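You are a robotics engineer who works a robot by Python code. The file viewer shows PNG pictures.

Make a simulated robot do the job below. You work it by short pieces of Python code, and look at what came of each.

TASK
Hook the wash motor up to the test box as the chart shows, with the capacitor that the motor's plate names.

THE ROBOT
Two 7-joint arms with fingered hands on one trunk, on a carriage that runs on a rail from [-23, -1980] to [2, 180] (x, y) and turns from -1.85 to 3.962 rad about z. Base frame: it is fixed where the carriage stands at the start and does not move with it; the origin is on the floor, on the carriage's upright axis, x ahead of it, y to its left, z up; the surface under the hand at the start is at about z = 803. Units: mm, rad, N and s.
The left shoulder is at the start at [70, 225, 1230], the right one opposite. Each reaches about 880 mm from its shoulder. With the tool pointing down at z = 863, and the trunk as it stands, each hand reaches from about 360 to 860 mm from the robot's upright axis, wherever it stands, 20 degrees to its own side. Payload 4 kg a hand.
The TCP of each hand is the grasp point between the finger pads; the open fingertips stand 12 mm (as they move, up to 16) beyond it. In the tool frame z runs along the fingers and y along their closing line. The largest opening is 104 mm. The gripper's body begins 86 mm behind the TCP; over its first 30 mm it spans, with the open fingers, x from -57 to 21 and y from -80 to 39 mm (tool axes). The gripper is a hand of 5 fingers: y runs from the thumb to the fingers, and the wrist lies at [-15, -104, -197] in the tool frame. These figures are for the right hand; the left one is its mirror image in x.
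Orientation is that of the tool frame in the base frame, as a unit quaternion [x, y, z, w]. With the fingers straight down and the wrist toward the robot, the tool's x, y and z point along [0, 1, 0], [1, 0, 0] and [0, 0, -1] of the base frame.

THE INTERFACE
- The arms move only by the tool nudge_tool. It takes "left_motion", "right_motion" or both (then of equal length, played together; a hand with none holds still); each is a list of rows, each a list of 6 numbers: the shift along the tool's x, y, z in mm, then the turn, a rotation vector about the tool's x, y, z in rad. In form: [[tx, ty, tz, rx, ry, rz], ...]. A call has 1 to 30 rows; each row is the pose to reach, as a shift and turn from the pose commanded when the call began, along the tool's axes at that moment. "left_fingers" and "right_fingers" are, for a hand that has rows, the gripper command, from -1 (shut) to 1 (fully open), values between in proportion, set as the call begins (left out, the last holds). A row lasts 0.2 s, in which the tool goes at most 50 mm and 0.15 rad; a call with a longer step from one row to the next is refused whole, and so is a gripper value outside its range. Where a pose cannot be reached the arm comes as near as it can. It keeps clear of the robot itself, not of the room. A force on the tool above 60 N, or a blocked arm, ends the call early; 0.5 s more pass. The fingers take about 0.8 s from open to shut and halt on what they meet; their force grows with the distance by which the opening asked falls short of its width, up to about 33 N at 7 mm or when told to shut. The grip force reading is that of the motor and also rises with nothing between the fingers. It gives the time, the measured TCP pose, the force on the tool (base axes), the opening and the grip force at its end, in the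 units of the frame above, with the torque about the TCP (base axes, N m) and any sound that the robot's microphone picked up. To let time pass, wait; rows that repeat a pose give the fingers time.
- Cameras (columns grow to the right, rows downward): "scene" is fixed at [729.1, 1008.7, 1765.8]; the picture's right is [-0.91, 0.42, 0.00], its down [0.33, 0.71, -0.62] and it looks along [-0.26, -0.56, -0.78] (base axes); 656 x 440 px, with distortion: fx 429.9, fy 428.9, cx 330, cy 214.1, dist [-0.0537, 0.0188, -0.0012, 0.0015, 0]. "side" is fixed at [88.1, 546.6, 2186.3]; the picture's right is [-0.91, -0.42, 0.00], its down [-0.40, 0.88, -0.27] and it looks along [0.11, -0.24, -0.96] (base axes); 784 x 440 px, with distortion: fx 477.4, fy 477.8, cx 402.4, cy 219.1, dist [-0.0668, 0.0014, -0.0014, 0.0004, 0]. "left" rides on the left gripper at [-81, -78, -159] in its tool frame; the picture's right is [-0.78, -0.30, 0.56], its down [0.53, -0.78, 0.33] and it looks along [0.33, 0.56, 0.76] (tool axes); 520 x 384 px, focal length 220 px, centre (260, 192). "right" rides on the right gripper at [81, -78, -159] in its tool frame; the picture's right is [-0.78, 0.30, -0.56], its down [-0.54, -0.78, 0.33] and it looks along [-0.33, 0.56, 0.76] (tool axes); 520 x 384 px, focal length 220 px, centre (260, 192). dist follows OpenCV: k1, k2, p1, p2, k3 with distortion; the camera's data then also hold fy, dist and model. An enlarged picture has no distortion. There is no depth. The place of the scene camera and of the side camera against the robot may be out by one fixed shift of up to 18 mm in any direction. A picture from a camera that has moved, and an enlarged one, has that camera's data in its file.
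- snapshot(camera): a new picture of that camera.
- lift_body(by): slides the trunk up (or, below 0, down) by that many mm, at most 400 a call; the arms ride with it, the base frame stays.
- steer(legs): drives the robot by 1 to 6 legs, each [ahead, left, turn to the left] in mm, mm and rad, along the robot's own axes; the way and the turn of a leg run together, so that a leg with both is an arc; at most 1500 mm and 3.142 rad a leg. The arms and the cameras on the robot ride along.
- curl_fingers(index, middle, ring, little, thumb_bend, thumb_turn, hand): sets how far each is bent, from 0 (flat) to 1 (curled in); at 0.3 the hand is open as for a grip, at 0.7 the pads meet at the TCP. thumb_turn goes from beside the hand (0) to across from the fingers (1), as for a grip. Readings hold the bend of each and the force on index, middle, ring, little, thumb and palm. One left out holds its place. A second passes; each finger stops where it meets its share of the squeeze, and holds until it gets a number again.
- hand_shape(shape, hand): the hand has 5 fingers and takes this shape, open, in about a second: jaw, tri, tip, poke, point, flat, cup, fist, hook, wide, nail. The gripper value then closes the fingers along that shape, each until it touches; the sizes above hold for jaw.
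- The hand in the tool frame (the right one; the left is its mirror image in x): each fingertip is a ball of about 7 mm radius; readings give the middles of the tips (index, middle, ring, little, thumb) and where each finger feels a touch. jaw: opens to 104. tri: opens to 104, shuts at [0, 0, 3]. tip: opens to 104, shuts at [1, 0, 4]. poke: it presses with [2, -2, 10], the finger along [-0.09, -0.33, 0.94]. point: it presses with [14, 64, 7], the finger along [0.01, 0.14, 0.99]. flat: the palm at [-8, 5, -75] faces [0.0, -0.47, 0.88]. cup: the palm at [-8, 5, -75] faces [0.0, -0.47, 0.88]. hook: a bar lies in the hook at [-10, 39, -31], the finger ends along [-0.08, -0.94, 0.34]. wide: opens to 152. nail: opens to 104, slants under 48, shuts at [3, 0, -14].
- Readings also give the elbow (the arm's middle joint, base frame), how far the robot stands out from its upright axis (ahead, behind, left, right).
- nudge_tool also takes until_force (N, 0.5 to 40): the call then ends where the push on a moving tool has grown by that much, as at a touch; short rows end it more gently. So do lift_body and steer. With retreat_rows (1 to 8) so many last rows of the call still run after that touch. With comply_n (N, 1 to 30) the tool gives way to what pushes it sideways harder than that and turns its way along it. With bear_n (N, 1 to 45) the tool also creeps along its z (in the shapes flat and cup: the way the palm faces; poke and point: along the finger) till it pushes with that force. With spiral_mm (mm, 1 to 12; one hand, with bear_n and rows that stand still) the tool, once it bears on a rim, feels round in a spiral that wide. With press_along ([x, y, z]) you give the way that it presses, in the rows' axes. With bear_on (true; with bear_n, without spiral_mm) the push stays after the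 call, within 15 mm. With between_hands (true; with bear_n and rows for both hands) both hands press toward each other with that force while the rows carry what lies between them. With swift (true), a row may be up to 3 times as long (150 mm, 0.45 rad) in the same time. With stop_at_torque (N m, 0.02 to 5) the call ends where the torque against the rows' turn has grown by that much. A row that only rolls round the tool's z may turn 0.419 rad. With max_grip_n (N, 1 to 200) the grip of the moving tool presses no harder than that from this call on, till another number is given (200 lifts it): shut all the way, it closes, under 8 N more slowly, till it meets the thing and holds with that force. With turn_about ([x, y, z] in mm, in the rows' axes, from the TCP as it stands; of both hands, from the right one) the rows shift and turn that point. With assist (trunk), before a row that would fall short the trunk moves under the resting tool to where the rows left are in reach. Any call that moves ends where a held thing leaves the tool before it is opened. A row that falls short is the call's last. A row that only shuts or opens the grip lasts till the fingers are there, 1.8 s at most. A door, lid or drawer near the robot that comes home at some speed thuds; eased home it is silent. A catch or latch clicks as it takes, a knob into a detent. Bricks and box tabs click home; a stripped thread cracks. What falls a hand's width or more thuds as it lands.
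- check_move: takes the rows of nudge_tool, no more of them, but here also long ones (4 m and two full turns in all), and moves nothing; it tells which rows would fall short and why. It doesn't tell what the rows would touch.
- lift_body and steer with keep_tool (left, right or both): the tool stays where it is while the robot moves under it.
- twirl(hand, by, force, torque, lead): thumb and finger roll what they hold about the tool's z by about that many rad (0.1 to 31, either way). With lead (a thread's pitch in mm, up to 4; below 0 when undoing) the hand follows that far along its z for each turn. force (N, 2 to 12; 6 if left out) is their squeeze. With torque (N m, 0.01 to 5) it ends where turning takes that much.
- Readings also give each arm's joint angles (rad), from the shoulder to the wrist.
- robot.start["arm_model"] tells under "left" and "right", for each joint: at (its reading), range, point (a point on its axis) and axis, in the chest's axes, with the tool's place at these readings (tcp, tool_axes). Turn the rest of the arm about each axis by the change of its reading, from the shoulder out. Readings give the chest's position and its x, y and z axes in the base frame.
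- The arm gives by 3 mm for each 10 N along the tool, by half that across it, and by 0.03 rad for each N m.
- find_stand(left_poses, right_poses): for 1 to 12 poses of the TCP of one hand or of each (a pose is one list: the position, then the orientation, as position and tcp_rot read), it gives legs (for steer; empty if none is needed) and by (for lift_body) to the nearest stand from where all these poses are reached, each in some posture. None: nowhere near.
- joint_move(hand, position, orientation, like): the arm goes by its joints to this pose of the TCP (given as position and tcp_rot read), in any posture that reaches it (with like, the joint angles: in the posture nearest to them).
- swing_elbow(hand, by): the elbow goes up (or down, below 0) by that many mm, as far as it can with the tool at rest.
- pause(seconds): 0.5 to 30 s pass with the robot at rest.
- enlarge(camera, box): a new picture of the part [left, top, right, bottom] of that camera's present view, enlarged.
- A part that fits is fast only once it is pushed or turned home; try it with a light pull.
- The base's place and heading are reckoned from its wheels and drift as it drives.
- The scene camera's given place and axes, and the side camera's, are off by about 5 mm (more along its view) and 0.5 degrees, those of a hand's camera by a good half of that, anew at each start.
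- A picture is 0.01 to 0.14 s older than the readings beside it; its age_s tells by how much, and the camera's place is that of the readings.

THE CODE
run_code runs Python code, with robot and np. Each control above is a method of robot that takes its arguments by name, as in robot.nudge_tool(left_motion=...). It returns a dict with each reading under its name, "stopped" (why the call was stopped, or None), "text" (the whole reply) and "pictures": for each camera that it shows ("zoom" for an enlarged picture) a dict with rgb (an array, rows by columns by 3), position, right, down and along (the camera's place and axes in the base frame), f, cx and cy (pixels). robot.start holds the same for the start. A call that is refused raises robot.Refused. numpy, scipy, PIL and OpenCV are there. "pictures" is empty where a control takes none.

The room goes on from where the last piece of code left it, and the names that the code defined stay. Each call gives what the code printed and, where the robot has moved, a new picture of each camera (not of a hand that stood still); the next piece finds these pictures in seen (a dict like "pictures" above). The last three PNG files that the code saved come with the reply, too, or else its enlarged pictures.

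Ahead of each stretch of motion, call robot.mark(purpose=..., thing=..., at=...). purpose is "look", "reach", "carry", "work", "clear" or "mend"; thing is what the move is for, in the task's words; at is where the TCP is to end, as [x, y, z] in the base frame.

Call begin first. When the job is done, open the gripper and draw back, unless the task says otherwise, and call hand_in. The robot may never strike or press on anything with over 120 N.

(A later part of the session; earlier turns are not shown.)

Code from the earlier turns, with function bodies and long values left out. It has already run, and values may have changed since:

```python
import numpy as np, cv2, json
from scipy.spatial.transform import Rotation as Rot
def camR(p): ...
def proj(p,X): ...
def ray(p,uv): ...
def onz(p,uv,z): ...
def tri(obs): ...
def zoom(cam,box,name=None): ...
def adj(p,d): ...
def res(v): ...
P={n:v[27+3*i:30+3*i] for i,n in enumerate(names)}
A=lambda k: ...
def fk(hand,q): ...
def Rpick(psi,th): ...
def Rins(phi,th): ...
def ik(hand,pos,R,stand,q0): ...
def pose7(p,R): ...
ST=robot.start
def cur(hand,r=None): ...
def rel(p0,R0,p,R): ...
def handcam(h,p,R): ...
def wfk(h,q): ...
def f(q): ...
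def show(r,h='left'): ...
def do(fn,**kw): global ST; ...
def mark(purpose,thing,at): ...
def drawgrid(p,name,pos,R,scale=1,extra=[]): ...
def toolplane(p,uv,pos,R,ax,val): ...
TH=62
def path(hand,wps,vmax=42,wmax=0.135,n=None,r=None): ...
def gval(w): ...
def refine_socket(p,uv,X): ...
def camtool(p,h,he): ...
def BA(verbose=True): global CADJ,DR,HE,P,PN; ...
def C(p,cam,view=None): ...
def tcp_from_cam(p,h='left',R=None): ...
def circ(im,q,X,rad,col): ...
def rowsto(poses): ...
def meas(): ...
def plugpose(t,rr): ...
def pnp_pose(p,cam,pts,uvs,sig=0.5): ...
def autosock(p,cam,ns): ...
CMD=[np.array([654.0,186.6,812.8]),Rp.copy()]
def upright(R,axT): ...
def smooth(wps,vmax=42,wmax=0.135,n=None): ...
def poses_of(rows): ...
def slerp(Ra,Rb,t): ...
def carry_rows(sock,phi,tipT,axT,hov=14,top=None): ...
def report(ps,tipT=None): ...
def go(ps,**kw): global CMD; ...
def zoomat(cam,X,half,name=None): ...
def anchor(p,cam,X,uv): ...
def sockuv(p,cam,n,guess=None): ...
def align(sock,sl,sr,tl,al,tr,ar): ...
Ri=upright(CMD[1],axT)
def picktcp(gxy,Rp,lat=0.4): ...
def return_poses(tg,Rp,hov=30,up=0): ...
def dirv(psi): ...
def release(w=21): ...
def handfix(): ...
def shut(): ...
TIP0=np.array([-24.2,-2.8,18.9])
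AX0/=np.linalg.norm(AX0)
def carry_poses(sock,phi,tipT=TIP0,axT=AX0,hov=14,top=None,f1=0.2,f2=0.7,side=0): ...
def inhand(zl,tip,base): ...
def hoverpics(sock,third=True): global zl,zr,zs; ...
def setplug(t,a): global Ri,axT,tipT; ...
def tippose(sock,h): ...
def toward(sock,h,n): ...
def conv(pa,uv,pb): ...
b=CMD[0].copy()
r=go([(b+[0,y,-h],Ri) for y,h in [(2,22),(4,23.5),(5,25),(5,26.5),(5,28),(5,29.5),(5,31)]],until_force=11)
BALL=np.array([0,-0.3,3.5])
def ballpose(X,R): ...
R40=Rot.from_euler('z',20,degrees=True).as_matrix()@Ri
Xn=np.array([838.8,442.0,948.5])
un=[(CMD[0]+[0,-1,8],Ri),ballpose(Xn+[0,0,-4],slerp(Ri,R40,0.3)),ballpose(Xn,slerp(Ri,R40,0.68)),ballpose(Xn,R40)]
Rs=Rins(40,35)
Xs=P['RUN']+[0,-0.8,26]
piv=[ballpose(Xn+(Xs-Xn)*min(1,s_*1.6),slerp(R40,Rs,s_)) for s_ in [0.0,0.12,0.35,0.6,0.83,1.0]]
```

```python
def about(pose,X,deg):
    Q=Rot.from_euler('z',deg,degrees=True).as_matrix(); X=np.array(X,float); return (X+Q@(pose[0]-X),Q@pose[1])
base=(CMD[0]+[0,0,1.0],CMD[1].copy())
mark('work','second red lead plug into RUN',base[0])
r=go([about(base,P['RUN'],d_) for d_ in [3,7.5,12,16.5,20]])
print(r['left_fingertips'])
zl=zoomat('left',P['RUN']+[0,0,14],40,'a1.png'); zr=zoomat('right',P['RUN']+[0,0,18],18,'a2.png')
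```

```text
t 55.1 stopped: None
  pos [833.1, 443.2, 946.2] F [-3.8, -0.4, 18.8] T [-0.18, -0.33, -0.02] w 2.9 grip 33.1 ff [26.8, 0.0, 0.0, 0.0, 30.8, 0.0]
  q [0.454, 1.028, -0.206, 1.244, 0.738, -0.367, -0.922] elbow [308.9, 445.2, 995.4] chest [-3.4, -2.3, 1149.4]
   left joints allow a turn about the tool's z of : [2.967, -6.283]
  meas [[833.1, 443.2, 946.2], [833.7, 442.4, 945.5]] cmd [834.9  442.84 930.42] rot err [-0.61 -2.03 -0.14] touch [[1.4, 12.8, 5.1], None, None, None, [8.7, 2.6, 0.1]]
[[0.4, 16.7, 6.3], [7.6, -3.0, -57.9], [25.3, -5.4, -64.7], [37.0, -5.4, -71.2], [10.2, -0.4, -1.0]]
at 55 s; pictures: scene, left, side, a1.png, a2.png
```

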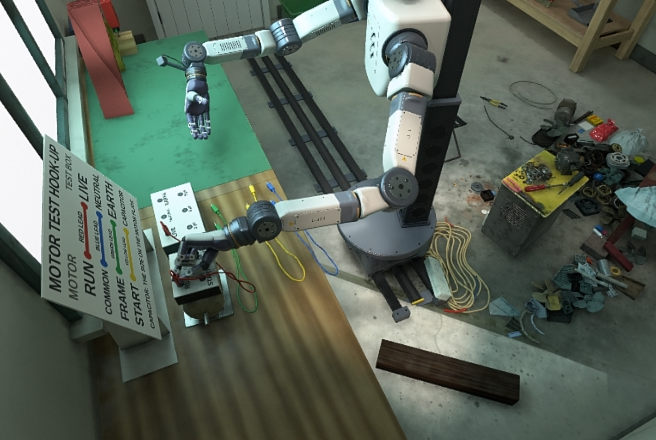

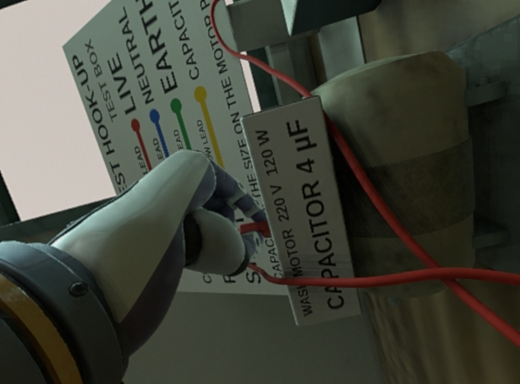

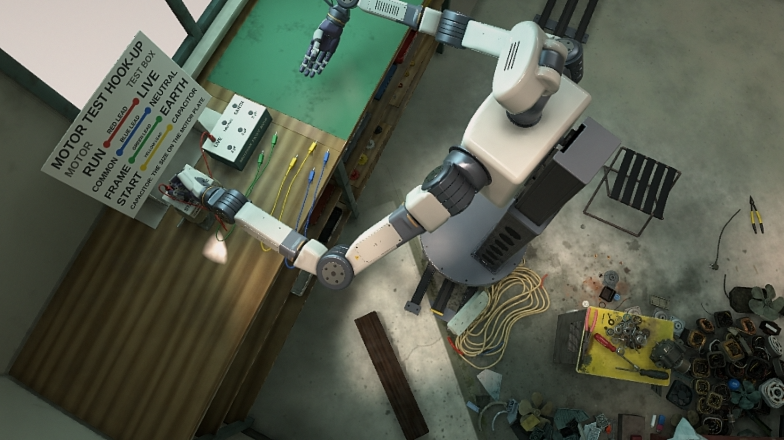

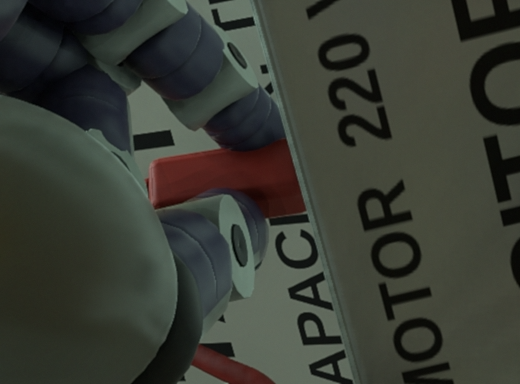

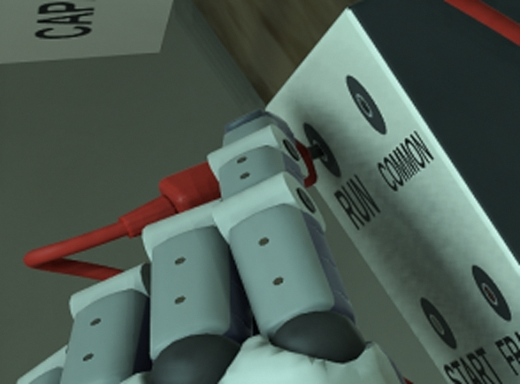

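```python
R40=CMD[1].copy()
Xn=np.array([838.5,440.5,946.5])
mark('mend','second red lead plug in RUN',ballpose(Xs,Rs)[0])
r=go([(CMD[0]+[0,0,8],R40),ballpose(Xn-[0,0,2],R40),ballpose(Xn,R40)])
Xc=np.array([840.0,440.2,947.5]); Xs=P['RUN']+[0,-0.8,26]
piv=[ballpose(Xc,R40),ballpose(Xc,R40)]+[ballpose(Xc+(Xs-Xc)*min(1,s_*1.6),slerp(R40,Rs,s_)) for s_ in [0.12,0.35,0.6,0.83,1.0]]
r=go(piv,left_fingers=gval(20))
print(r['left_fingertips'])
zl=zoomat('left',P['RUN']+[0,0,18],40,'a1.png'); zr=zoomat('right',P['RUN']+[0,0,22],18,'a2.png'); zs=zoomat('scene',P['RUN']+[0,0,30],25,'a3.png')
```

```text
t 56.1 stopped: None
  pos [833.8, 441.8, 949.9] F [-5.7, 3.8, 1.9] T [-0.1, -0.12, -0.01] w 2.9 grip 32.9 ff [26.3, 0.0, 0.0, 0.1, 33.2, 0.0]
  q [0.471, 1.033, -0.209, 1.262, 0.726, -0.417, -0.908] elbow [309.3, 442.6, 999.1] chest [0.2, 0.5, 1151.0]
   left joints allow a turn about the tool's z of : [2.967, -6.283]
  meas [[833.8, 441.8, 949.9], [835.8, 442.0, 950.8]] cmd [836.17 438.34 948.  ] rot err [-0.21 -0.43  0.26] touch [[0.2, 11.8, 4.8], None, None, None, [7.0, 2.3, 0.3]]
t 58.2 stopped: None
  pos [841.1, 441.4, 964.7] F [0.4, 0.2, 0.4] T [0.01, 0.0, -0.01] w 19.4 grip 0.0 ff [0.0, 0.1, 0.0, 0.0, 0.1, 0.0]
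  q [1.044, 0.963, -0.419, 0.819, 1.155, -1.026, -1.251] elbow [387.6, 405.3, 1065.1] chest [0.2, -0.2, 1149.7]
   left joints allow a turn about the tool's z of : [0.349, -2.793]
  meas [[841.1, 441.4, 964.7], [840.9, 440.1, 964.0]] cmd [840.24 439.88 964.18] rot err [ 0.14 -0.01  0.02] touch None
[[0.4, 17.9, 3.5], [9.6, -4.0, -47.6], [25.2, -7.1, -55.2], [35.6, -7.6, -61.9], [-0.1, -17.6, 2.8]]
at 58 s; pictures: scene, right, left, side, a1.png, a2.png, a3.png
```

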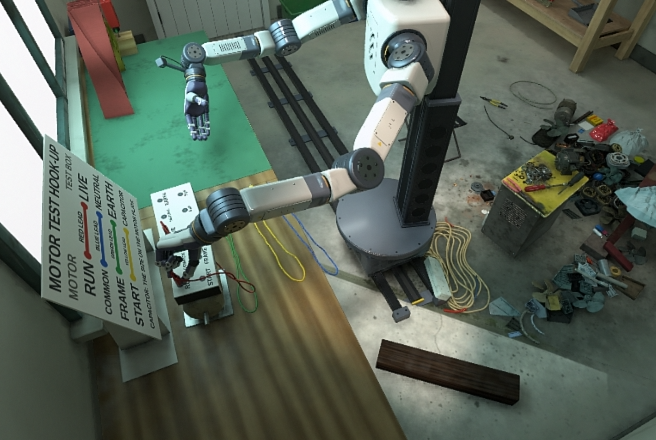

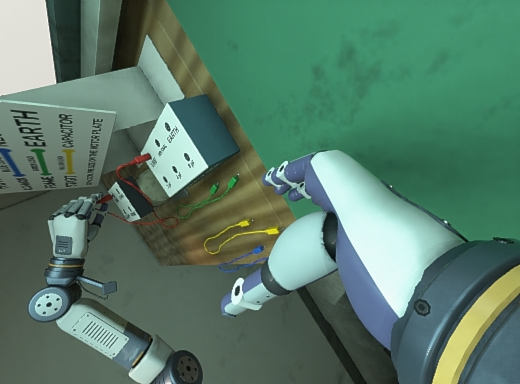

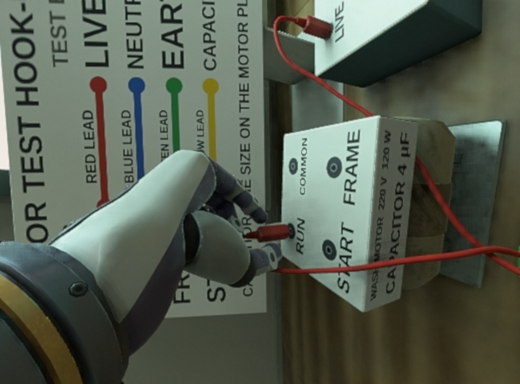

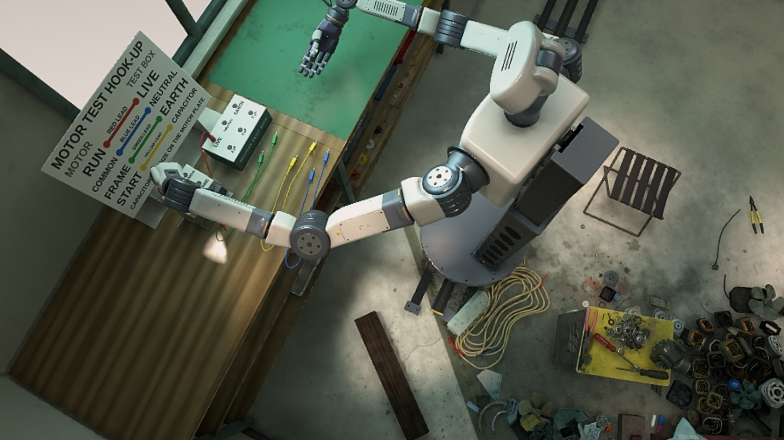

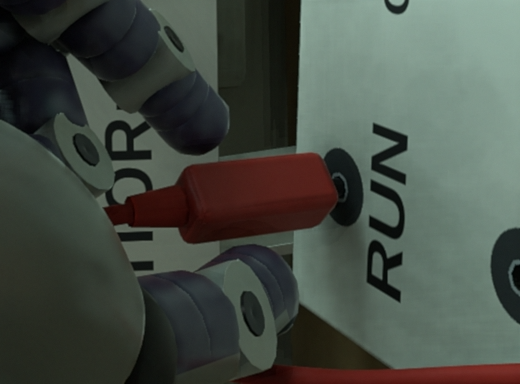

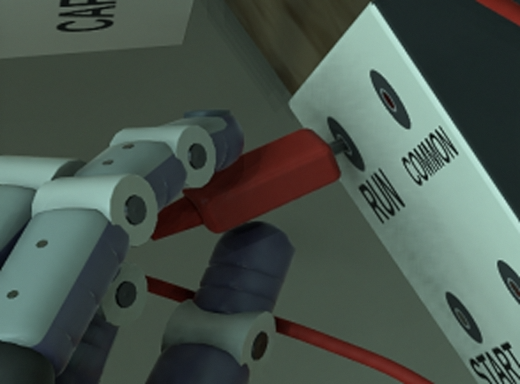

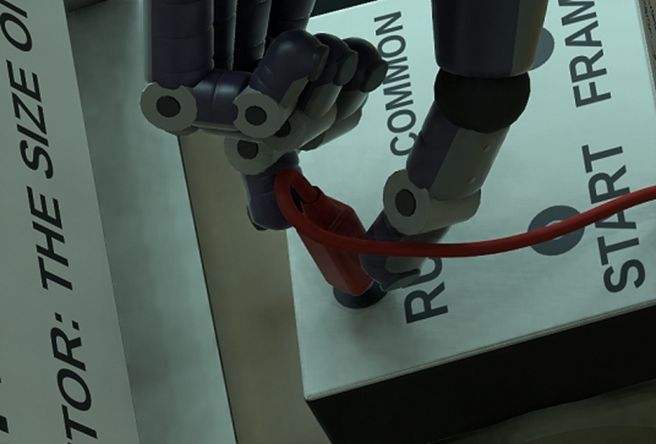

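```python
ql=anchor(zl,'left',P['RUN'],(341,187.5)); qr=anchor(zr,'right',P['RUN'],(347,144))
print(proj(C(zl,'left'),P['RUN']),proj(C(zr,'right'),P['RUN']),proj(C(zs,'scene'),P['RUN']))
nl=np.cross(ray(ql,(341,187.5))[1],ray(ql,(128,213))[1]); nr=np.cross(ray(qr,(347,144))[1],ray(qr,(160,222))[1]); a=np.cross(nl,nr); a/=np.linalg.norm(a); a*=np.sign(a[2]); print('up axis',a)
A26=P['RUN']+a*26; print('axis at 26',A26)
bi,e1=tri([(ql,(195,122)),(qr,(214,143))]); bt,e2=tri([(ql,(261,284)),(qr,(258,255))]); print(bi,e1,bt,e2,(bi+bt)/2)
tc=tcp_from_cam(zl)+ql['position']-C(zl,'left')['position']; print('by camera',tc+CMD[1]@BALL)
print('axis minus balls, tool',CMD[1].T@(A26-(bi+bt)/2),CMD[1].T@(A26-(tc+CMD[1]@BALL)))
```

```text
[[341.67 182.88]] [[351.35 149.2 ]] [[362.54 283.11]]
up axis [ 0.04 -0.    1.  ]
axis at 26 [842.58 442.07 961.29]
[852.05 428.44 960.94] [0.31865590590597503, 0.31865590590610376] [828.2  453.49 961.85] [0.7549847323825669, 0.7549847323825691] [840.12 440.96 961.4 ]
by camera [840.84 442.35 962.54]
axis minus balls, tool [2.06 0.73 1.57] [0.23 1.33 1.68]
at 58 s; pictures: none, as the robot has not moved
```

```python
b=CMD[0]+[1.9,0.5,0]
r=go([(b,Rs),(b,Rs)])
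r=go([(b,Rs)],left_fingers=-1,max_grip_n=24); print(r['left_fingertips'])
zl=zoomat('left',P['RUN']+[0,0,18],40,'a1.png')
if abs(r['left_fingertips'][4][0])<4:
    mark('work','second red lead plug into RUN',b-[0,0,5])
    r=go([(b-[0,0,h],Rs) for h in [2.5,5,7.5,10,12,14,16,18,20,22]],until_force=20); print(r['left_fingertips'])
zl=zoomat('left',P['RUN']+[0,0,18],40,'a2.png'); zr=zoomat('right',P['RUN']+[0,0,22],18,'a3.png')
```

```text
t 58.7 stopped: None
  pos [843.3, 441.3, 964.5] F [-1.0, -1.0, 0.4] T [-0.01, -0.02, 0.0] w 19.4 grip 0.2 ff [0.0, 0.0, 0.1, 0.0, 0.1, 0.0]
  q [1.056, 0.955, -0.422, 0.801, 1.152, -1.023, -1.262] elbow [389.9, 403.2, 1066.5] chest [0.3, -0.3, 1149.7]
   left joints allow a turn about the tool's z of : [0.349, -2.793]
  meas [[843.3, 441.3, 964.5], [843.5, 440.1, 963.7]] cmd [842.14 440.38 964.18] rot err [0.21 0.13 0.06] touch None
t 60.1 stopped: None
  pos [843.5, 441.4, 964.6] F [0.1, 0.2, 0.6] T [-0.03, 0.0, 0.0] w 5.2 grip 24.1 ff [23.1, 0.0, 0.0, 0.1, 23.2, 0.0]
  q [1.056, 0.955, -0.421, 0.801, 1.152, -1.023, -1.26] elbow [389.9, 403.2, 1066.5] chest [0.3, -0.2, 1149.7]
   left joints allow a turn about the tool's z of : [0.349, -2.793]
  meas [[843.5, 441.4, 964.6], [843.5, 440.1, 963.9]] cmd [842.14 440.38 964.18] rot err [ 0.14 -0.01  0.02] touch [[-1.1, 3.8, 4.5], None, None, None, [0.2, -7.8, 3.3]]
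[[-0.9, 7.9, 3.1], [9.2, -4.3, -52.7], [24.6, -6.3, -61.2], [36.5, -8.0, -65.7], [-0.3, -11.6, 3.3]]
t 62.5 stopped: None
  pos [844.1, 438.7, 955.4] F [-0.6, -0.1, 18.4] T [-0.01, -0.04, 0.0] w 5.2 grip 24.1 ff [24.5, 0.1, 0.0, 0.0, 24.8, 0.0]
  q [1.023, 0.953, -0.403, 0.799, 1.168, -0.986, -1.274] elbow [390.0, 400.5, 1059.5] chest [-2.6, -1.3, 1149.4]
   left joints allow a turn about the tool's z of : [0.349, -2.793]
   heard : snap
  meas [[844.1, 438.7, 955.4], [842.9, 440.9, 956.6]] cmd [842.14 440.38 942.18] rot err [-0.32 -1.18 -0.02] touch [[-1.1, 5.0, 3.2], None, None, None, [2.7, -7.7, 2.1]]
[[-0.9, 7.9, 3.1], [9.2, -3.0, -57.4], [25.2, -4.3, -65.1], [37.7, -5.2, -70.3], [1.6, -11.4, 1.8]]
at 63 s; pictures: scene, left, side, a1.png, a2.png, a3.png
```

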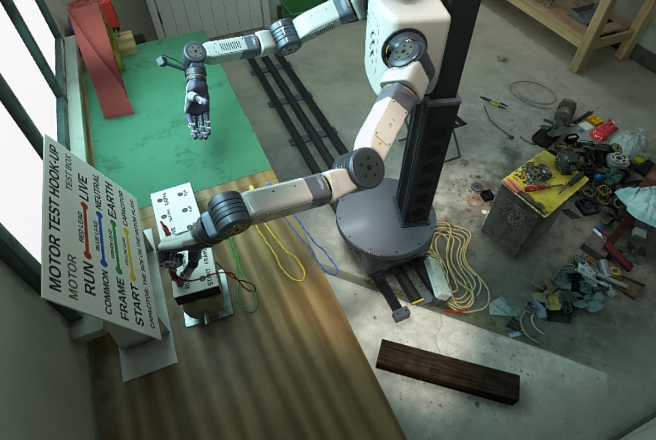

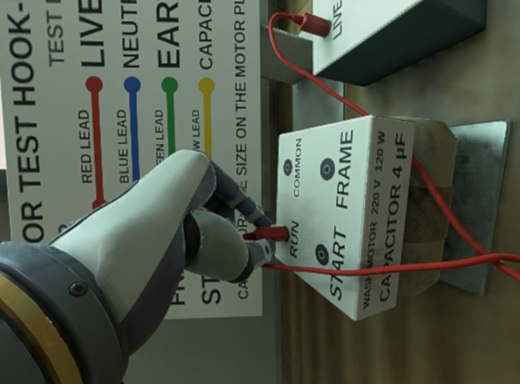

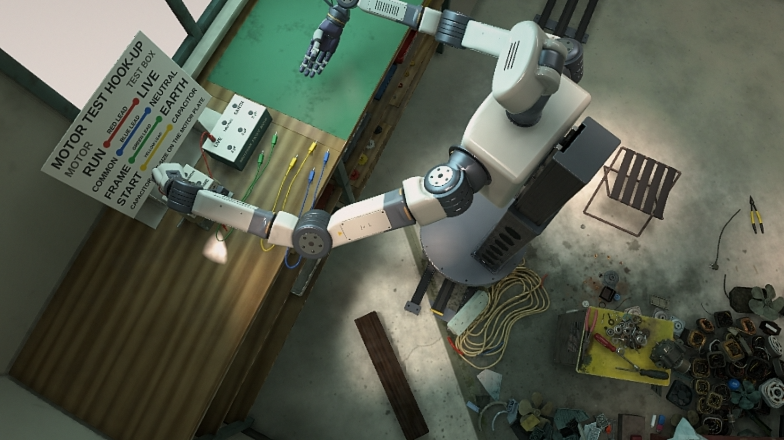

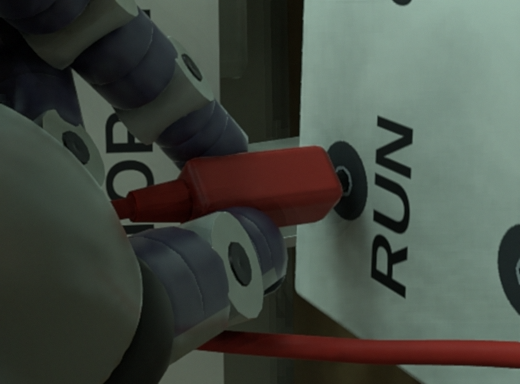

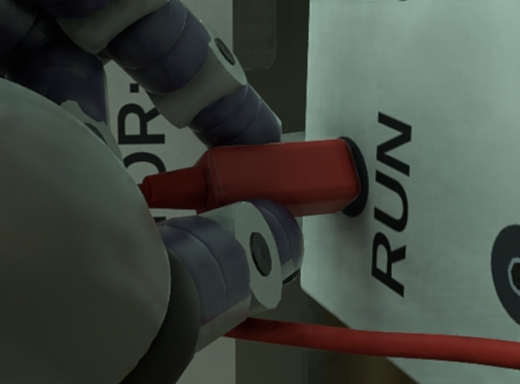

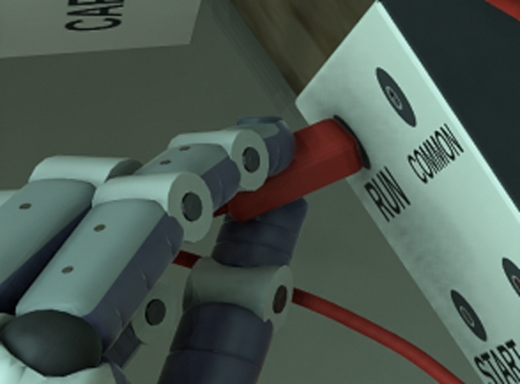

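```python
def pull(zn,sock,name):
    b=CMD[0].copy(); mark('work',name+', light pull',np.r_[b[:2],zn+4])
    return go([(np.r_[b[:2],z],CMD[1]) for z in [zn-7,zn,zn+3,zn+4,zn+4]])
r=pull(957.8,'RUN','red lead plug in RUN')
zl=zoomat('left',P['RUN']+[0,0,18],40,'a1.png')
zd=zoomat('side',np.array([560,165,807.]),32,'a2.png'); zs=zoomat('scene',np.array([690,300,850.]),75,'a3.png')
print(proj(C(zd,'side'),[P[n] for n in ['B1t','B1r','B2t','B2r','Y1t','Y2t']]))
```

```text
t 63.8 stopped: None
  pos [844.7, 441.0, 961.0] F [0.0, -2.0, -0.3] T [-0.07, -0.02, 0.05] w 5.0 grip 24.1 ff [23.8, 0.0, 0.0, 0.0, 22.0, 0.1]
  q [1.047, 0.953, -0.41, 0.796, 1.157, -1.019, -1.267] elbow [389.5, 401.6, 1061.2] chest [0.3, 0.5, 1149.9]
   left joints allow a turn about the tool's z of : [0.349, -2.793]
  meas [[844.7, 441.0, 961.0], [843.0, 441.6, 959.8]] cmd [842.14 440.38 961.8 ] rot err [-0.39  0.07 -0.02] touch [[-0.6, 4.6, 4.3], None, None, None, [1.5, -7.4, 1.9]]
[[498.71 120.58]
 [467.09 225.2 ]
 [399.15 245.4 ]
 [367.12 351.8 ]
 [420.74  59.82]
 [286.45 160.75]]
at 64 s; pictures: scene, right, side, a1.png, a2.png, a3.png
```

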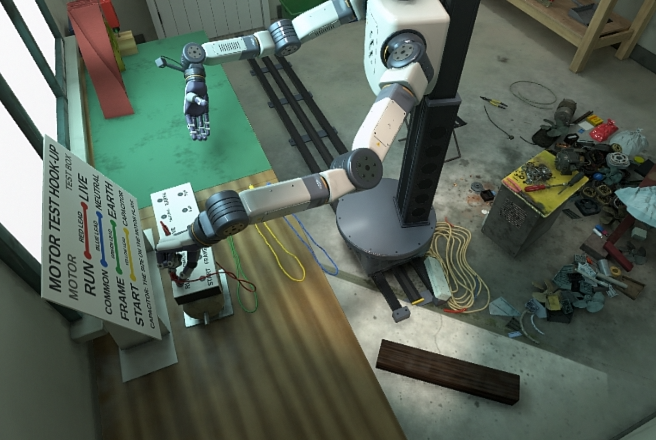

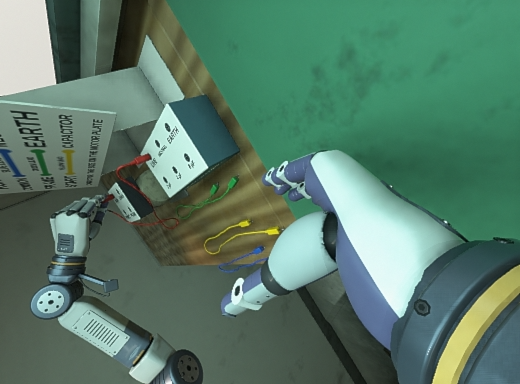

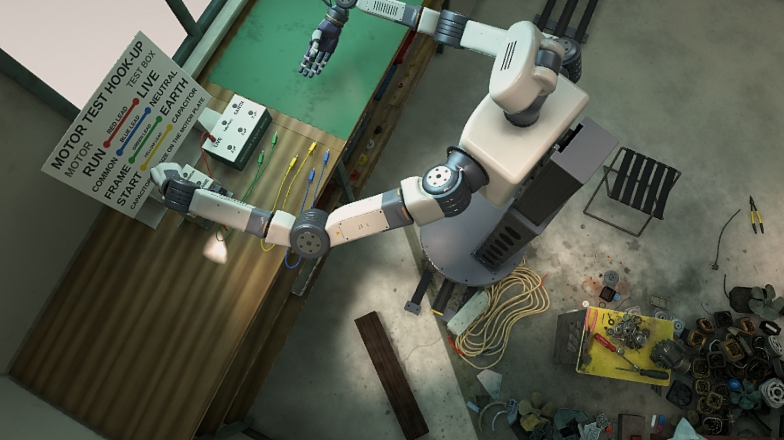

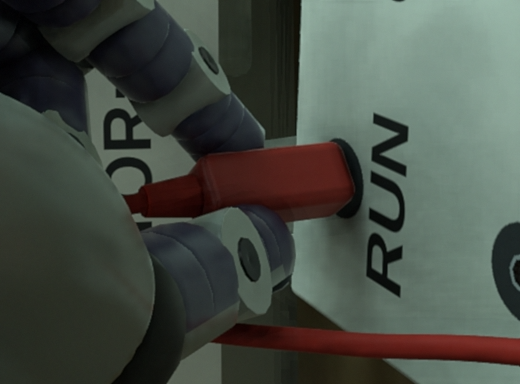

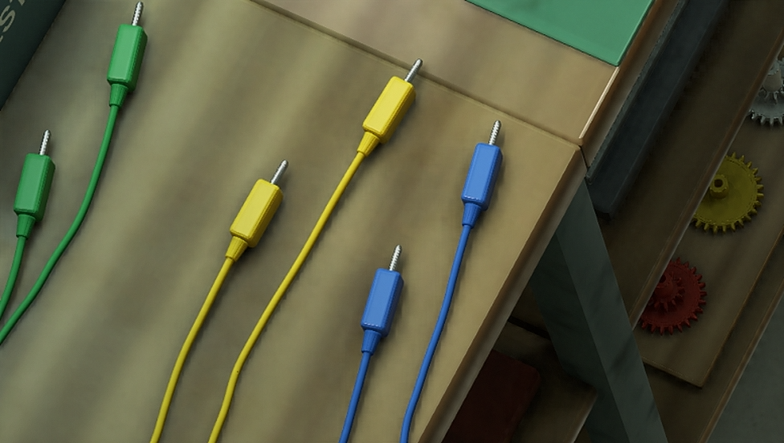

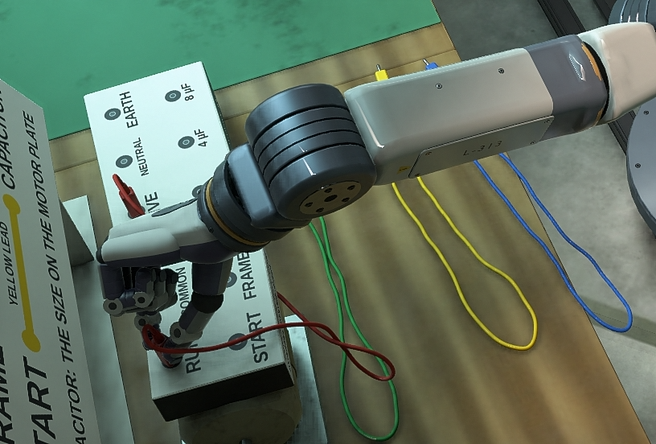

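```python
r=go([(CMD[0]+[0,0,h],CMD[1]) for h in [2.5,3.5,3.5]])
zl=zoomat('left',P['RUN']+[0,0,18],40,'a1.png')
gxy,psi=plugpose(P['B1t'],P['B1r']); Rp=Rpick(psi,TH); tg=picktcp(gxy,Rp,lat=0.6); print(gxy,psi,tg)
def return_poses(tg,Rp,hov=24,zmin=935):
    p0,R0=CMD; back=-R0[:,2]; hh=np.r_[back[:2],0]/np.linalg.norm(back[:2]); end=tg+[0,0,hov]
    a=p0+back*14+hh*10; b=p0+back*32+hh*42
    w=[(a,R0),(b,slerp(R0,Rp,0.06)),(np.r_[b[:2]+(end-b)[:2]*0.6,max(b[2]-15,zmin)],slerp(R0,Rp,0.5)),(np.r_[end[:2],end[2]+45],slerp(R0,Rp,0.92)),(end,Rp)]
    return poses_of(smooth(w))
ps=return_poses(tg,Rp); report(ps); print(robot.check_move(left_motion=rowsto(ps))['text'][:300])
```

```text
t 64.6 stopped: None
  pos [844.9, 441.3, 960.9] F [-0.6, -2.3, -3.9] T [-0.07, -0.02, -0.01] w 4.4 grip 24.4 ff [23.4, 0.0, 0.0, 0.0, 22.2, 0.0]
  q [1.051, 0.955, -0.412, 0.798, 1.154, -1.025, -1.264] elbow [391.3, 401.6, 1064.8] chest [2.4, 0.4, 1149.5]
   left joints allow a turn about the tool's z of : [0.349, -2.793]
  meas [[844.9, 441.3, 960.9], [844.4, 442.0, 960.6]] cmd [842.14 440.38 965.3 ] rot err [-0.25  0.12 -0.09] touch [[-0.7, 5.2, 4.5], None, None, None, [0.4, -6.8, 2.9]]
[533.67 128.68] -78.80899040660894 [534.64 130.23 812.8 ]
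[827. 428. 977.] tip  cam [ 657.  386. 1061.] wrist [ 683.  443. 1148.]
[797. 402. 991.] tip  cam [ 630.  357. 1082.] wrist [ 656.  420. 1164.]
[767. 374. 991.] tip  cam [ 607.  324. 1090.] wrist [ 630.  396. 1166.]
[737. 343. 989.] tip  cam [ 584.  291. 1098.] wrist [ 603.  370. 1166.]
[707. 311. 987.] tip  cam [ 562.  257. 1105.] wrist [ 576.  344. 1165.]
[678. 280. 983.] tip  cam [ 541.  226. 1110.] wrist [ 550.  319. 1162.]
[651. 251. 979.] tip  cam [ 522.  198. 1115.] wrist [ 525.  295. 1158.]
[624. 224. 972.] tip  cam [ 505.  173. 1117.] wrist [ 501.  274. 1151.]
[595. 193. 959.] tip  cam [ 484.  147. 1113.] wrist [ 473.  250. 1137.]
[567. 163. 939.] tip  cam [ 465.  124. 1100.] wrist [ 445.  228. 1115.]
[545. 141. 914.] tip  cam [ 452.  109. 1082.] wrist [ 424.  212. 1087.]
[535. 130. 885.] tip  cam [ 450.  108. 1059.] wrist [ 413.  208. 1056.]
[535. 130. 855.] tip  cam [ 455.  115. 1032.] wrist [ 413.  212. 1023.]
[535. 130. 837.] tip  cam [ 458.  118. 1015.] wrist [ 412.  214. 1004.]
every row is in reach
left fingertips at the last pose, as now bent (base frame): [[544.0, 129.0, 835.0], [526.0, 165.0, 884.0], [521.0, 182.0, 883.0], [518.0, 195.0, 882.0], [524.0, 129.0, 834.0]]
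at 65 s; pictures: scene, side, a1.png
```

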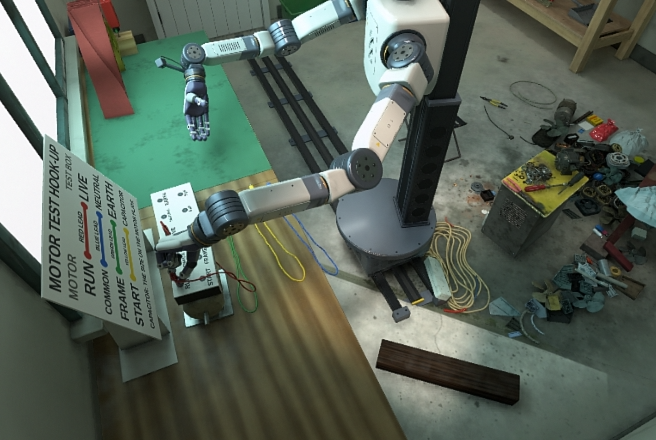

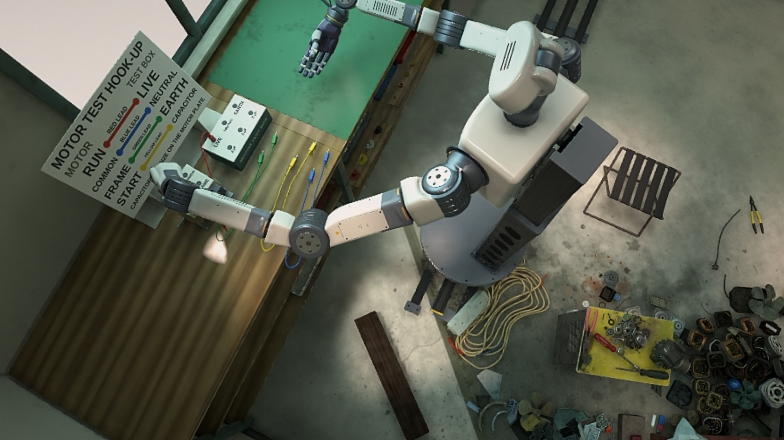

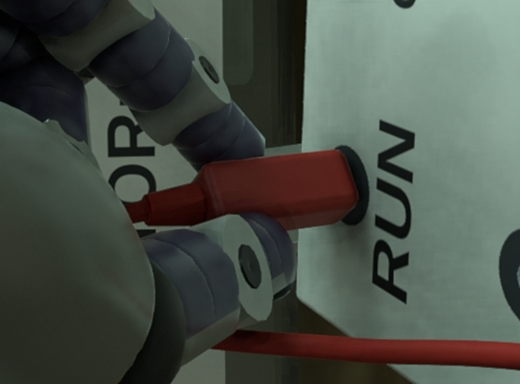

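```python
mark('clear','red lead plug in RUN',CMD[0]-CMD[1][:,2]*40)
r=go([(CMD[0]+[0,0,-3.5],CMD[1])]*3,left_fingers=gval(21))
ps=return_poses(tg,Rp)
mark('reach','blue lead plug',ps[-1][0])
r=go(ps); print(r['left_fingertips'])
def prepics():
    global zl,zr,zs
    zl=zoom('left',[225,185,315,285],'a1.png'); zr=zoomat('right',np.r_[gxy,815],24,'a2.png'); zs=zoomat('scene',np.array([740,310,870.]),70,'a3.png')
    q=camcmd(zl); t0=np.r_[gxy,807]+dirv(psi)*29.5; print('expect tip',proj(q,t0),'base',proj(q,t0-dirv(psi)*14))
def camcmd(z):
    q=dict(C(z,'left')); q['position']=q['position']+(CMD[0]+np.array([-0.6,-0.4,1.1])-tcp_from_cam(z,R=CMD[1])); return q
prepics()
```

```text
t 65.7 stopped: None
  pos [843.4, 441.9, 962.5] F [0.5, -0.8, -0.1] T [-0.02, -0.01, 0.02] w 23.4 grip 0.0 ff [0.0, 0.0, 0.1, 0.1, 0.1, 0.0]
  q [1.052, 0.953, -0.412, 0.794, 1.152, -1.023, -1.267] elbow [391.3, 401.6, 1064.8] chest [0.6, -0.7, 1151.4]
   left joints allow a turn about the tool's z of : [0.349, -2.793]
  meas [[843.4, 441.9, 962.5], [843.4, 441.4, 963.3]] cmd [842.14 440.38 961.8 ] rot err [-0.21  0.02 -0.1 ] touch None
t 69.1 stopped: None
  pos [535.9, 133.1, 836.1] F [-0.1, 0.1, 0.0] T [0.01, 0.01, 0.0] w 23.5 grip 0.0 ff [0.0, 0.1, 0.0, 0.1, 0.0, 0.1]
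  q [-0.098, 1.026, -0.176, 2.265, 0.503, -1.072, 1.424] elbow [219.1, 469.1, 968.0] chest [-0.7, 0.1, 1148.7]
   left joints allow a turn about the tool's z of : [0.698, -1.745]
  meas [[535.9, 133.1, 836.1], [534.9, 132.6, 835.5]] cmd [534.64 130.23 836.8 ] rot err [-0.38  0.13 -0.11] touch None
[[0.1, 18.9, 4.5], [7.4, -4.0, -47.2], [24.9, -7.9, -54.5], [35.7, -8.5, -61.6], [0.2, -18.6, 2.9]]
expect tip [[356.62 196.06]] base [[305.38 214.  ]]
at 69 s; pictures: scene, left, side, a1.png, a2.png, a3.png
```

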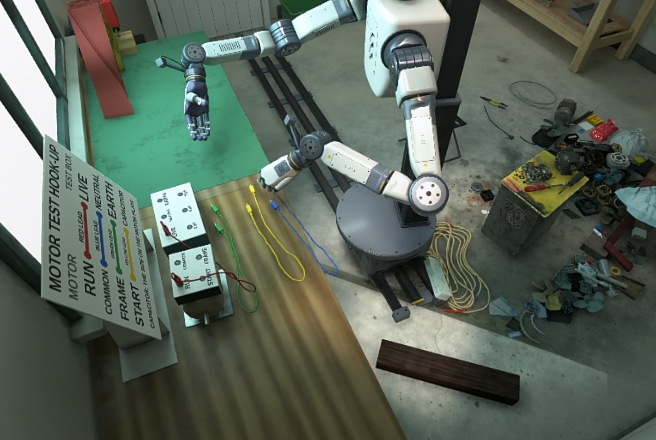

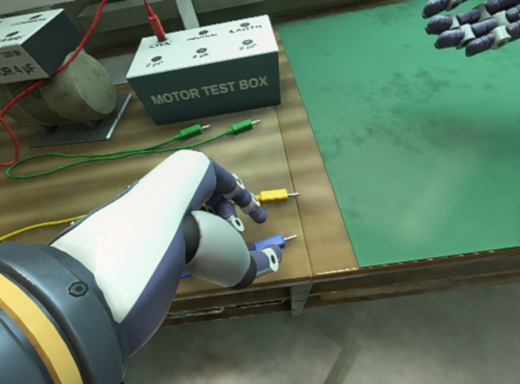

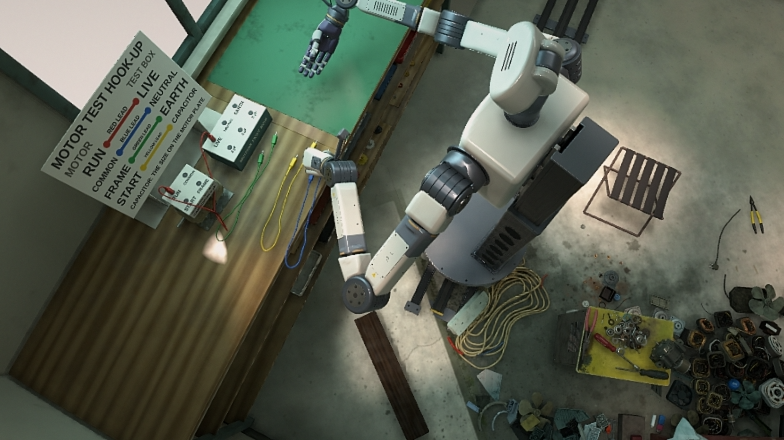

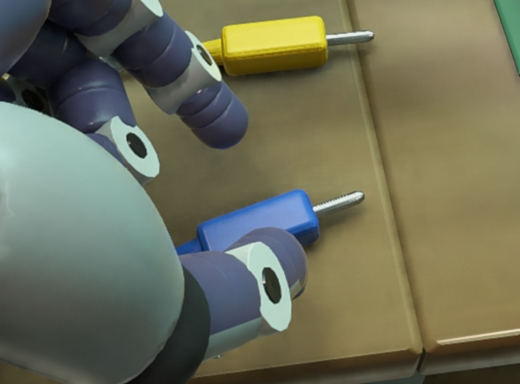

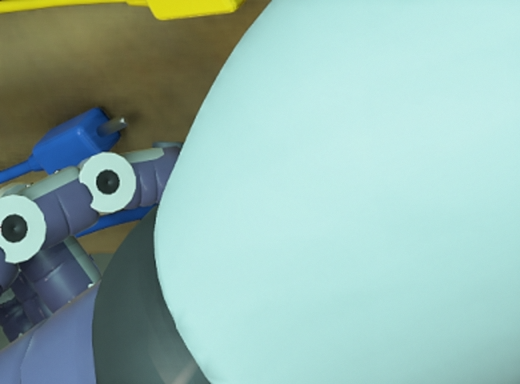

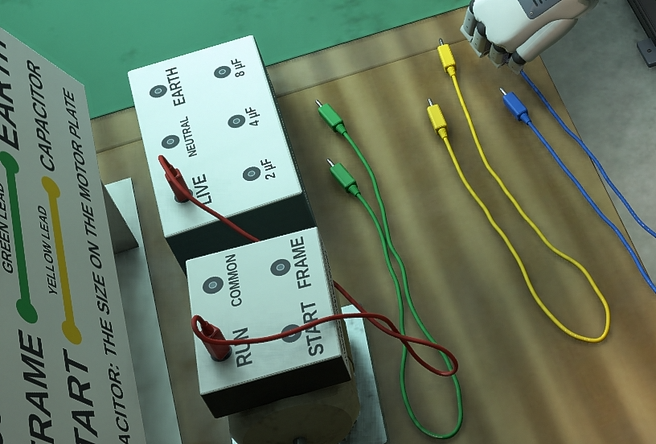

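```python
def resync(m=None):
    """blend the tracked pose with the readings"""
    M=meas(); zc=tcp_from_cam(zl,R=CMD[1])-np.array([-0.6,-0.4,1.1]); est=(M[0]-[0.6,0.8,0]+M[1]-[0.3,0,0.2]+zc)/3
    print('resync',est-CMD[0]); CMD[0]=CMD[0]+0.8*(est-CMD[0])
def replug(tip,base):
    global gxy,psi,Rp
    q=camcmd(zl); t=onz(q,tip,807); b=onz(q,base,807); hd=np.degrees(np.arctan2(*(t-b)[[1,0]]))
    g2=t[:2]-29.5*dirv(psi)[:2]; print('seen grip',g2,'planned',gxy,'pin heading',hd,psi,'len',np.linalg.norm(t-b)); return g2
resync(); g2=replug((364,196),(314,211.5)); gxy=0.3*gxy+0.7*g2
tg=picktcp(gxy,Rp,lat=0.9); mark('reach','blue lead plug',tg)
r=go([(tg+[0,0,h],Rp) for h in [17,9,3.5,1,0]])
zl=zoom('left',[225,185,315,285],'a1.png')
```

```text
resync [-0.05  2.19 -0.68]
seen grip [533.14 128.64] planned [533.67 128.68] pin heading -80.94149921085088 -78.80899040660894 len 13.4400113456803
t 70.5 stopped: None
  pos [535.9, 129.8, 813.4] F [0.7, -0.3, 0.0] T [-0.01, -0.02, 0.01] w 23.5 grip 0.1 ff [0.0, 0.0, 0.0, 0.0, 0.0, 0.0]
  q [-0.113, 0.986, -0.209, 2.231, 0.445, -1.035, 1.414] elbow [215.6, 462.7, 954.9] chest [-0.6, 0.1, 1148.6]
   left joints allow a turn about the tool's z of : [0.698, -1.745]
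  meas [[535.9, 129.8, 813.4], [534.5, 129.4, 813.8]] cmd [534.56 130.26 812.8 ] rot err [-0.2   0.13 -0.19] touch None
at 71 s; pictures: scene, left, side, a1.png
```

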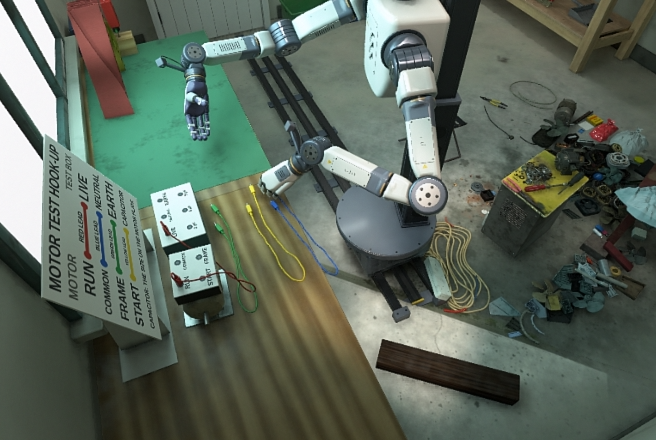

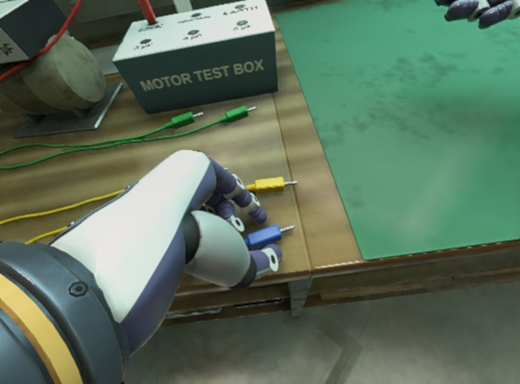

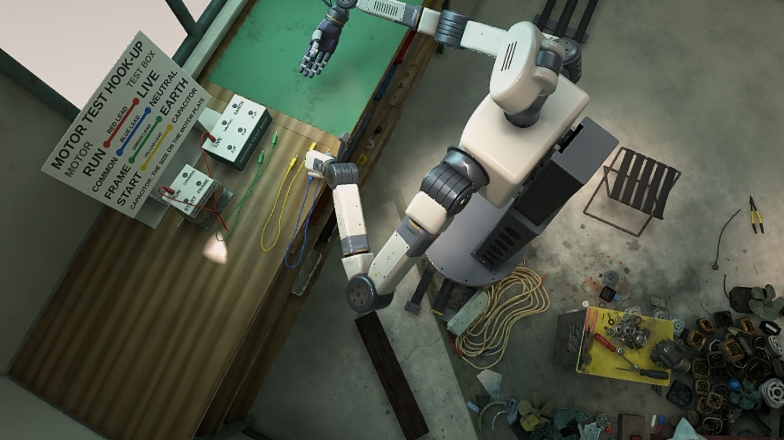

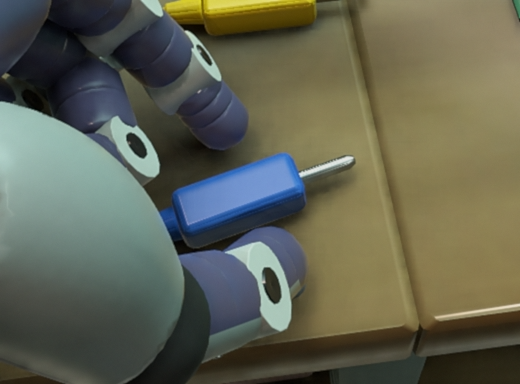

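```python
def shut(n=20):
    r=go([(CMD[0],CMD[1])],left_fingers=-1,max_grip_n=n); print(r['left_fingertips'],r['left_bend']); return r
r=shut()
zl=zoom('left',[225,185,315,285],'a1.png')
ps=carry_poses('NEUTRAL',8,np.array([-22.5,-2.8,17.8]),AX0,top=965,f1=0.3); report(ps,TIP0); print(robot.check_move(left_motion=rowsto(ps))['text'][:100])
```

```text
t 72.1 stopped: None
  pos [535.8, 129.9, 813.3] F [-0.5, 0.0, -0.5] T [0.01, 0.0, -0.01] w 8.2 grip 19.8 ff [18.6, 0.0, 0.1, 0.0, 18.6, 0.0]
  q [-0.113, 0.986, -0.209, 2.231, 0.445, -1.035, 1.414] elbow [215.6, 462.7, 954.9] chest [-0.7, 0.1, 1148.6]
   left joints allow a turn about the tool's z of : [0.698, -1.745]
  meas [[535.8, 129.9, 813.3], [534.4, 129.4, 813.8]] cmd [534.56 130.26 812.8 ] rot err [-0.2   0.13 -0.19] touch [[-1.4, 5.1, 3.5], None, None, None, [1.0, -7.2, 2.5]]
[[-1.6, 8.7, 4.1], [7.5, -4.7, -52.5], [24.0, -6.8, -61.0], [35.7, -8.4, -66.9], [1.5, -11.2, 2.1]] [0.68, 0.97, 0.99, 1.0, 0.66, 1.0]
[535. 130. 818.] tip [538. 100. 812.] cam [457. 118. 996.] wrist [412. 214. 985.]
[535. 130. 828.] tip [538. 100. 822.] cam [ 457.  118. 1006.] wrist [412. 214. 995.]
[535. 130. 852.] tip [537. 100. 845.] cam [ 453.  115. 1027.] wrist [ 410.  212. 1018.]
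[536. 130. 876.] tip [537. 101. 868.] cam [ 443.  108. 1046.] wrist [ 407.  208. 1042.]
[543. 132. 895.] tip [543. 103. 885.] cam [ 438.  103. 1057.] wrist [ 410.  205. 1058.]
[556. 134. 911.] tip [554. 106. 898.] cam [ 439.  100. 1063.] wrist [ 417.  204. 1072.]
[571. 136. 925.] tip [568. 109. 909.] cam [ 443.   99. 1066.] wrist [ 428.  204. 1082.]
[589. 139. 936.] tip [585. 114. 918.] cam [ 449.  101. 1066.] wrist [ 441.  204. 1089.]
[607. 142. 944.] tip [602. 118. 924.] cam [ 456.  104. 1062.] wrist [ 454.  206. 1093.]
[624. 144. 949.] tip [619. 123. 927.] cam [ 463.  109. 1054.] wrist [ 466.  207. 1094.]
[638. 146. 953.] tip [634. 127. 929.] cam [ 470.  115. 1045.] wrist [ 476.  210. 1093.]
[653. 149. 956.] tip [648. 132. 930.] cam [ 477.  122. 1035.] wrist [ 487.  213. 1091.]
[667. 151. 959.] tip [663. 137. 932.] cam [ 485.  131. 1025.] wrist [ 497.  216. 1088.]
[683. 153. 961.] tip [680. 142. 933.] cam [ 496.  142. 1014.] wrist [ 510.  220. 1085.]
[699. 156. 963.] tip [697. 147. 934.] cam [ 509.  154. 1004.] wrist [ 524.  226. 1082.]
[718. 159. 964.] tip [718. 152. 934.] cam [526. 168. 994.] wrist [ 541.  232. 1078.]
[740. 162. 965.] tip [741. 158. 934.] cam [547. 183. 984.] wrist [ 561.  239. 1073.]
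[771. 167. 963.] tip [773. 165. 932.] cam [579. 200. 973.] wrist [ 590.  248. 1067.]
[815. 175. 952.] tip [819. 175. 921.] cam [625. 218. 954.] wrist [ 634.  259. 1052.]
[838. 178. 937.] tip [843. 179. 907.] cam [650. 230. 935.] wrist [ 657.  266. 1035.]
[841. 178. 923.] tip [847. 179. 892.] cam [654. 230. 920.] wrist [ 661.  266. 1020.]
every row is in reach
left fingertips at the last pose, as now bent (base frame): [[847.0, 169.0, 92
at 72 s; pictures: scene, left, side, a1.png
```

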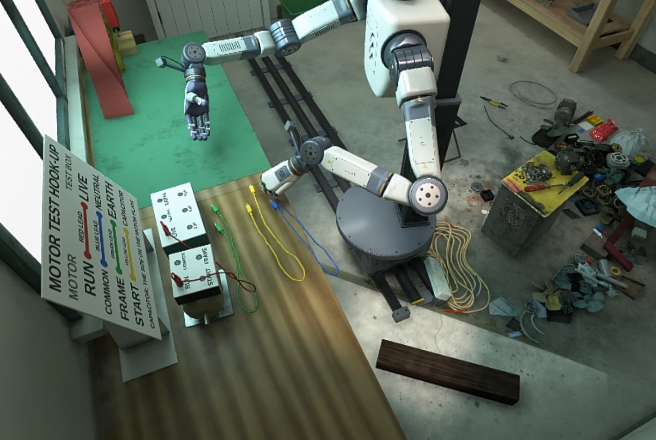

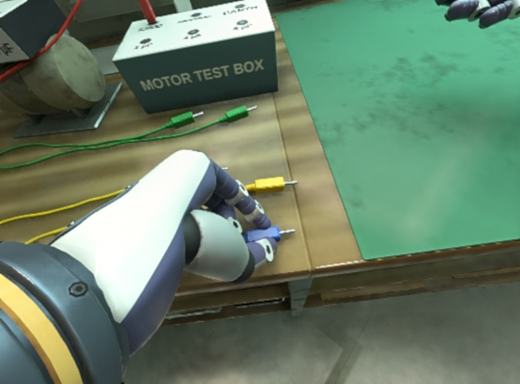

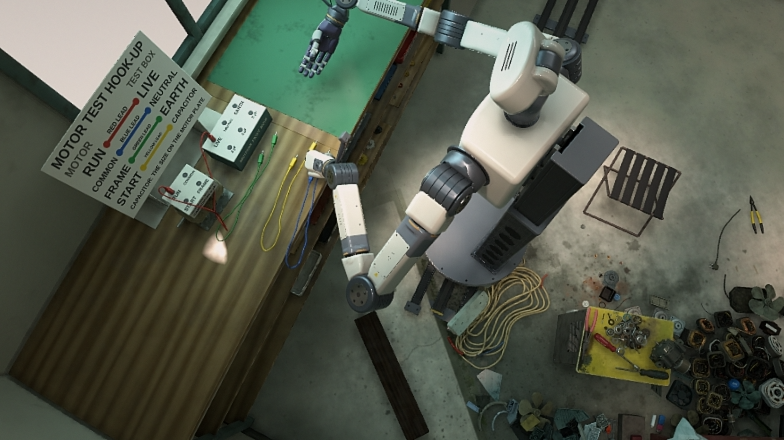

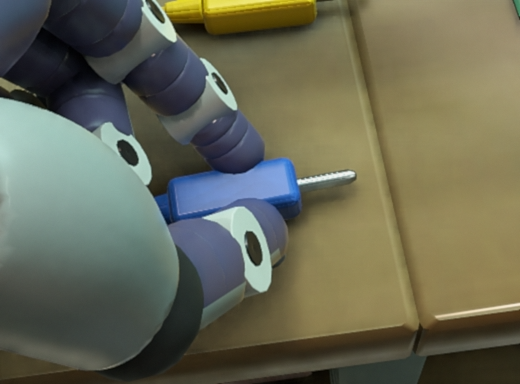

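```python
def inhand(tip,base):
    q=camcmd(zl); t=onz(q,tip,807); b=onz(q,base,807); a=(t-b)/np.linalg.norm(t-b)
    f=np.array(ST['left_fingertips']); gp=CMD[0]+CMD[1]@((f[0]+f[4])/2+[0,0.3,0]); gp[2]=807; a2=(t-gp)/np.linalg.norm(t-gp)
    print('tip',t,'len',np.linalg.norm(t-b),'heading pin',np.degrees(np.arctan2(a[1],a[0])),'tip-grip',np.degrees(np.arctan2(a2[1],a2[0])),np.linalg.norm(t-gp),'hand',psi)
    a=(a+a2)/np.linalg.norm(a+a2); return CMD[1].T@(t-CMD[0]),CMD[1].T@a
tipT,axT=inhand((356.5,175.5),(298,185.5)); print(tipT,axT)
ps=carry_poses('NEUTRAL',8,tipT,axT,top=965,f1=0.3); report(ps[-3:],tipT)
mark('carry','blue lead plug to NEUTRAL',ps[-1][0])
r=go(ps); print(r['left_fingertips'])
sl,sr=hoverpics('NEUTRAL')
```

```text
tip [534.76 101.25 807.  ] len 13.657375792244952 heading pin -88.94680252490366 tip-grip -88.23161514648197 27.373123533341296 hand -78.80899040660894
[-22.44  -5.43  18.5 ] [-0.87 -0.17  0.46]
[815. 175. 952.] tip [820. 175. 922.] cam [625. 218. 947.] wrist [ 633.  267. 1041.]
[838. 178. 938.] tip [843. 179. 909.] cam [650. 230. 928.] wrist [ 655.  274. 1024.]
[841. 178. 923.] tip [846. 179. 894.] cam [653. 230. 913.] wrist [ 659.  274. 1010.]
t 77.0 stopped: None
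  pos [841.9, 176.8, 924.8] F [0.3, 0.2, 1.1] T [-0.01, -0.02, 0.02] w 8.1 grip 20.0 ff [17.7, 0.0, 0.1, 0.0, 17.6, 0.1]
  q [0.988, 1.021, -1.1, 1.295, 1.841, -0.175, -1.684] elbow [372.7, 412.4, 1054.1] chest [-0.4, -1.1, 1151.2]
   left joints allow a turn about the tool's z of : [3.665, -6.283]
  meas [[841.9, 176.8, 924.8], [841.5, 176.6, 924.6]] cmd [840.79 177.97 923.35] rot err [-0.27 -0.32  0.08] touch [[-2.2, 5.2, 4.1], None, None, None, [-0.9, -6.2, 1.7]]
[[-1.6, 8.7, 4.1], [7.7, -3.3, -57.7], [24.7, -4.0, -66.0], [36.2, -6.2, -70.9], [-1.0, -10.5, 1.8]]
  sock left model [379.02 170.91] found [374.27 163.56] 7.66
  sock right model [395.28 148.24] found [393.05 146.91] 7.6
at 77 s; pictures: scene, left, side, a1.png, a2.png, a3.png
```

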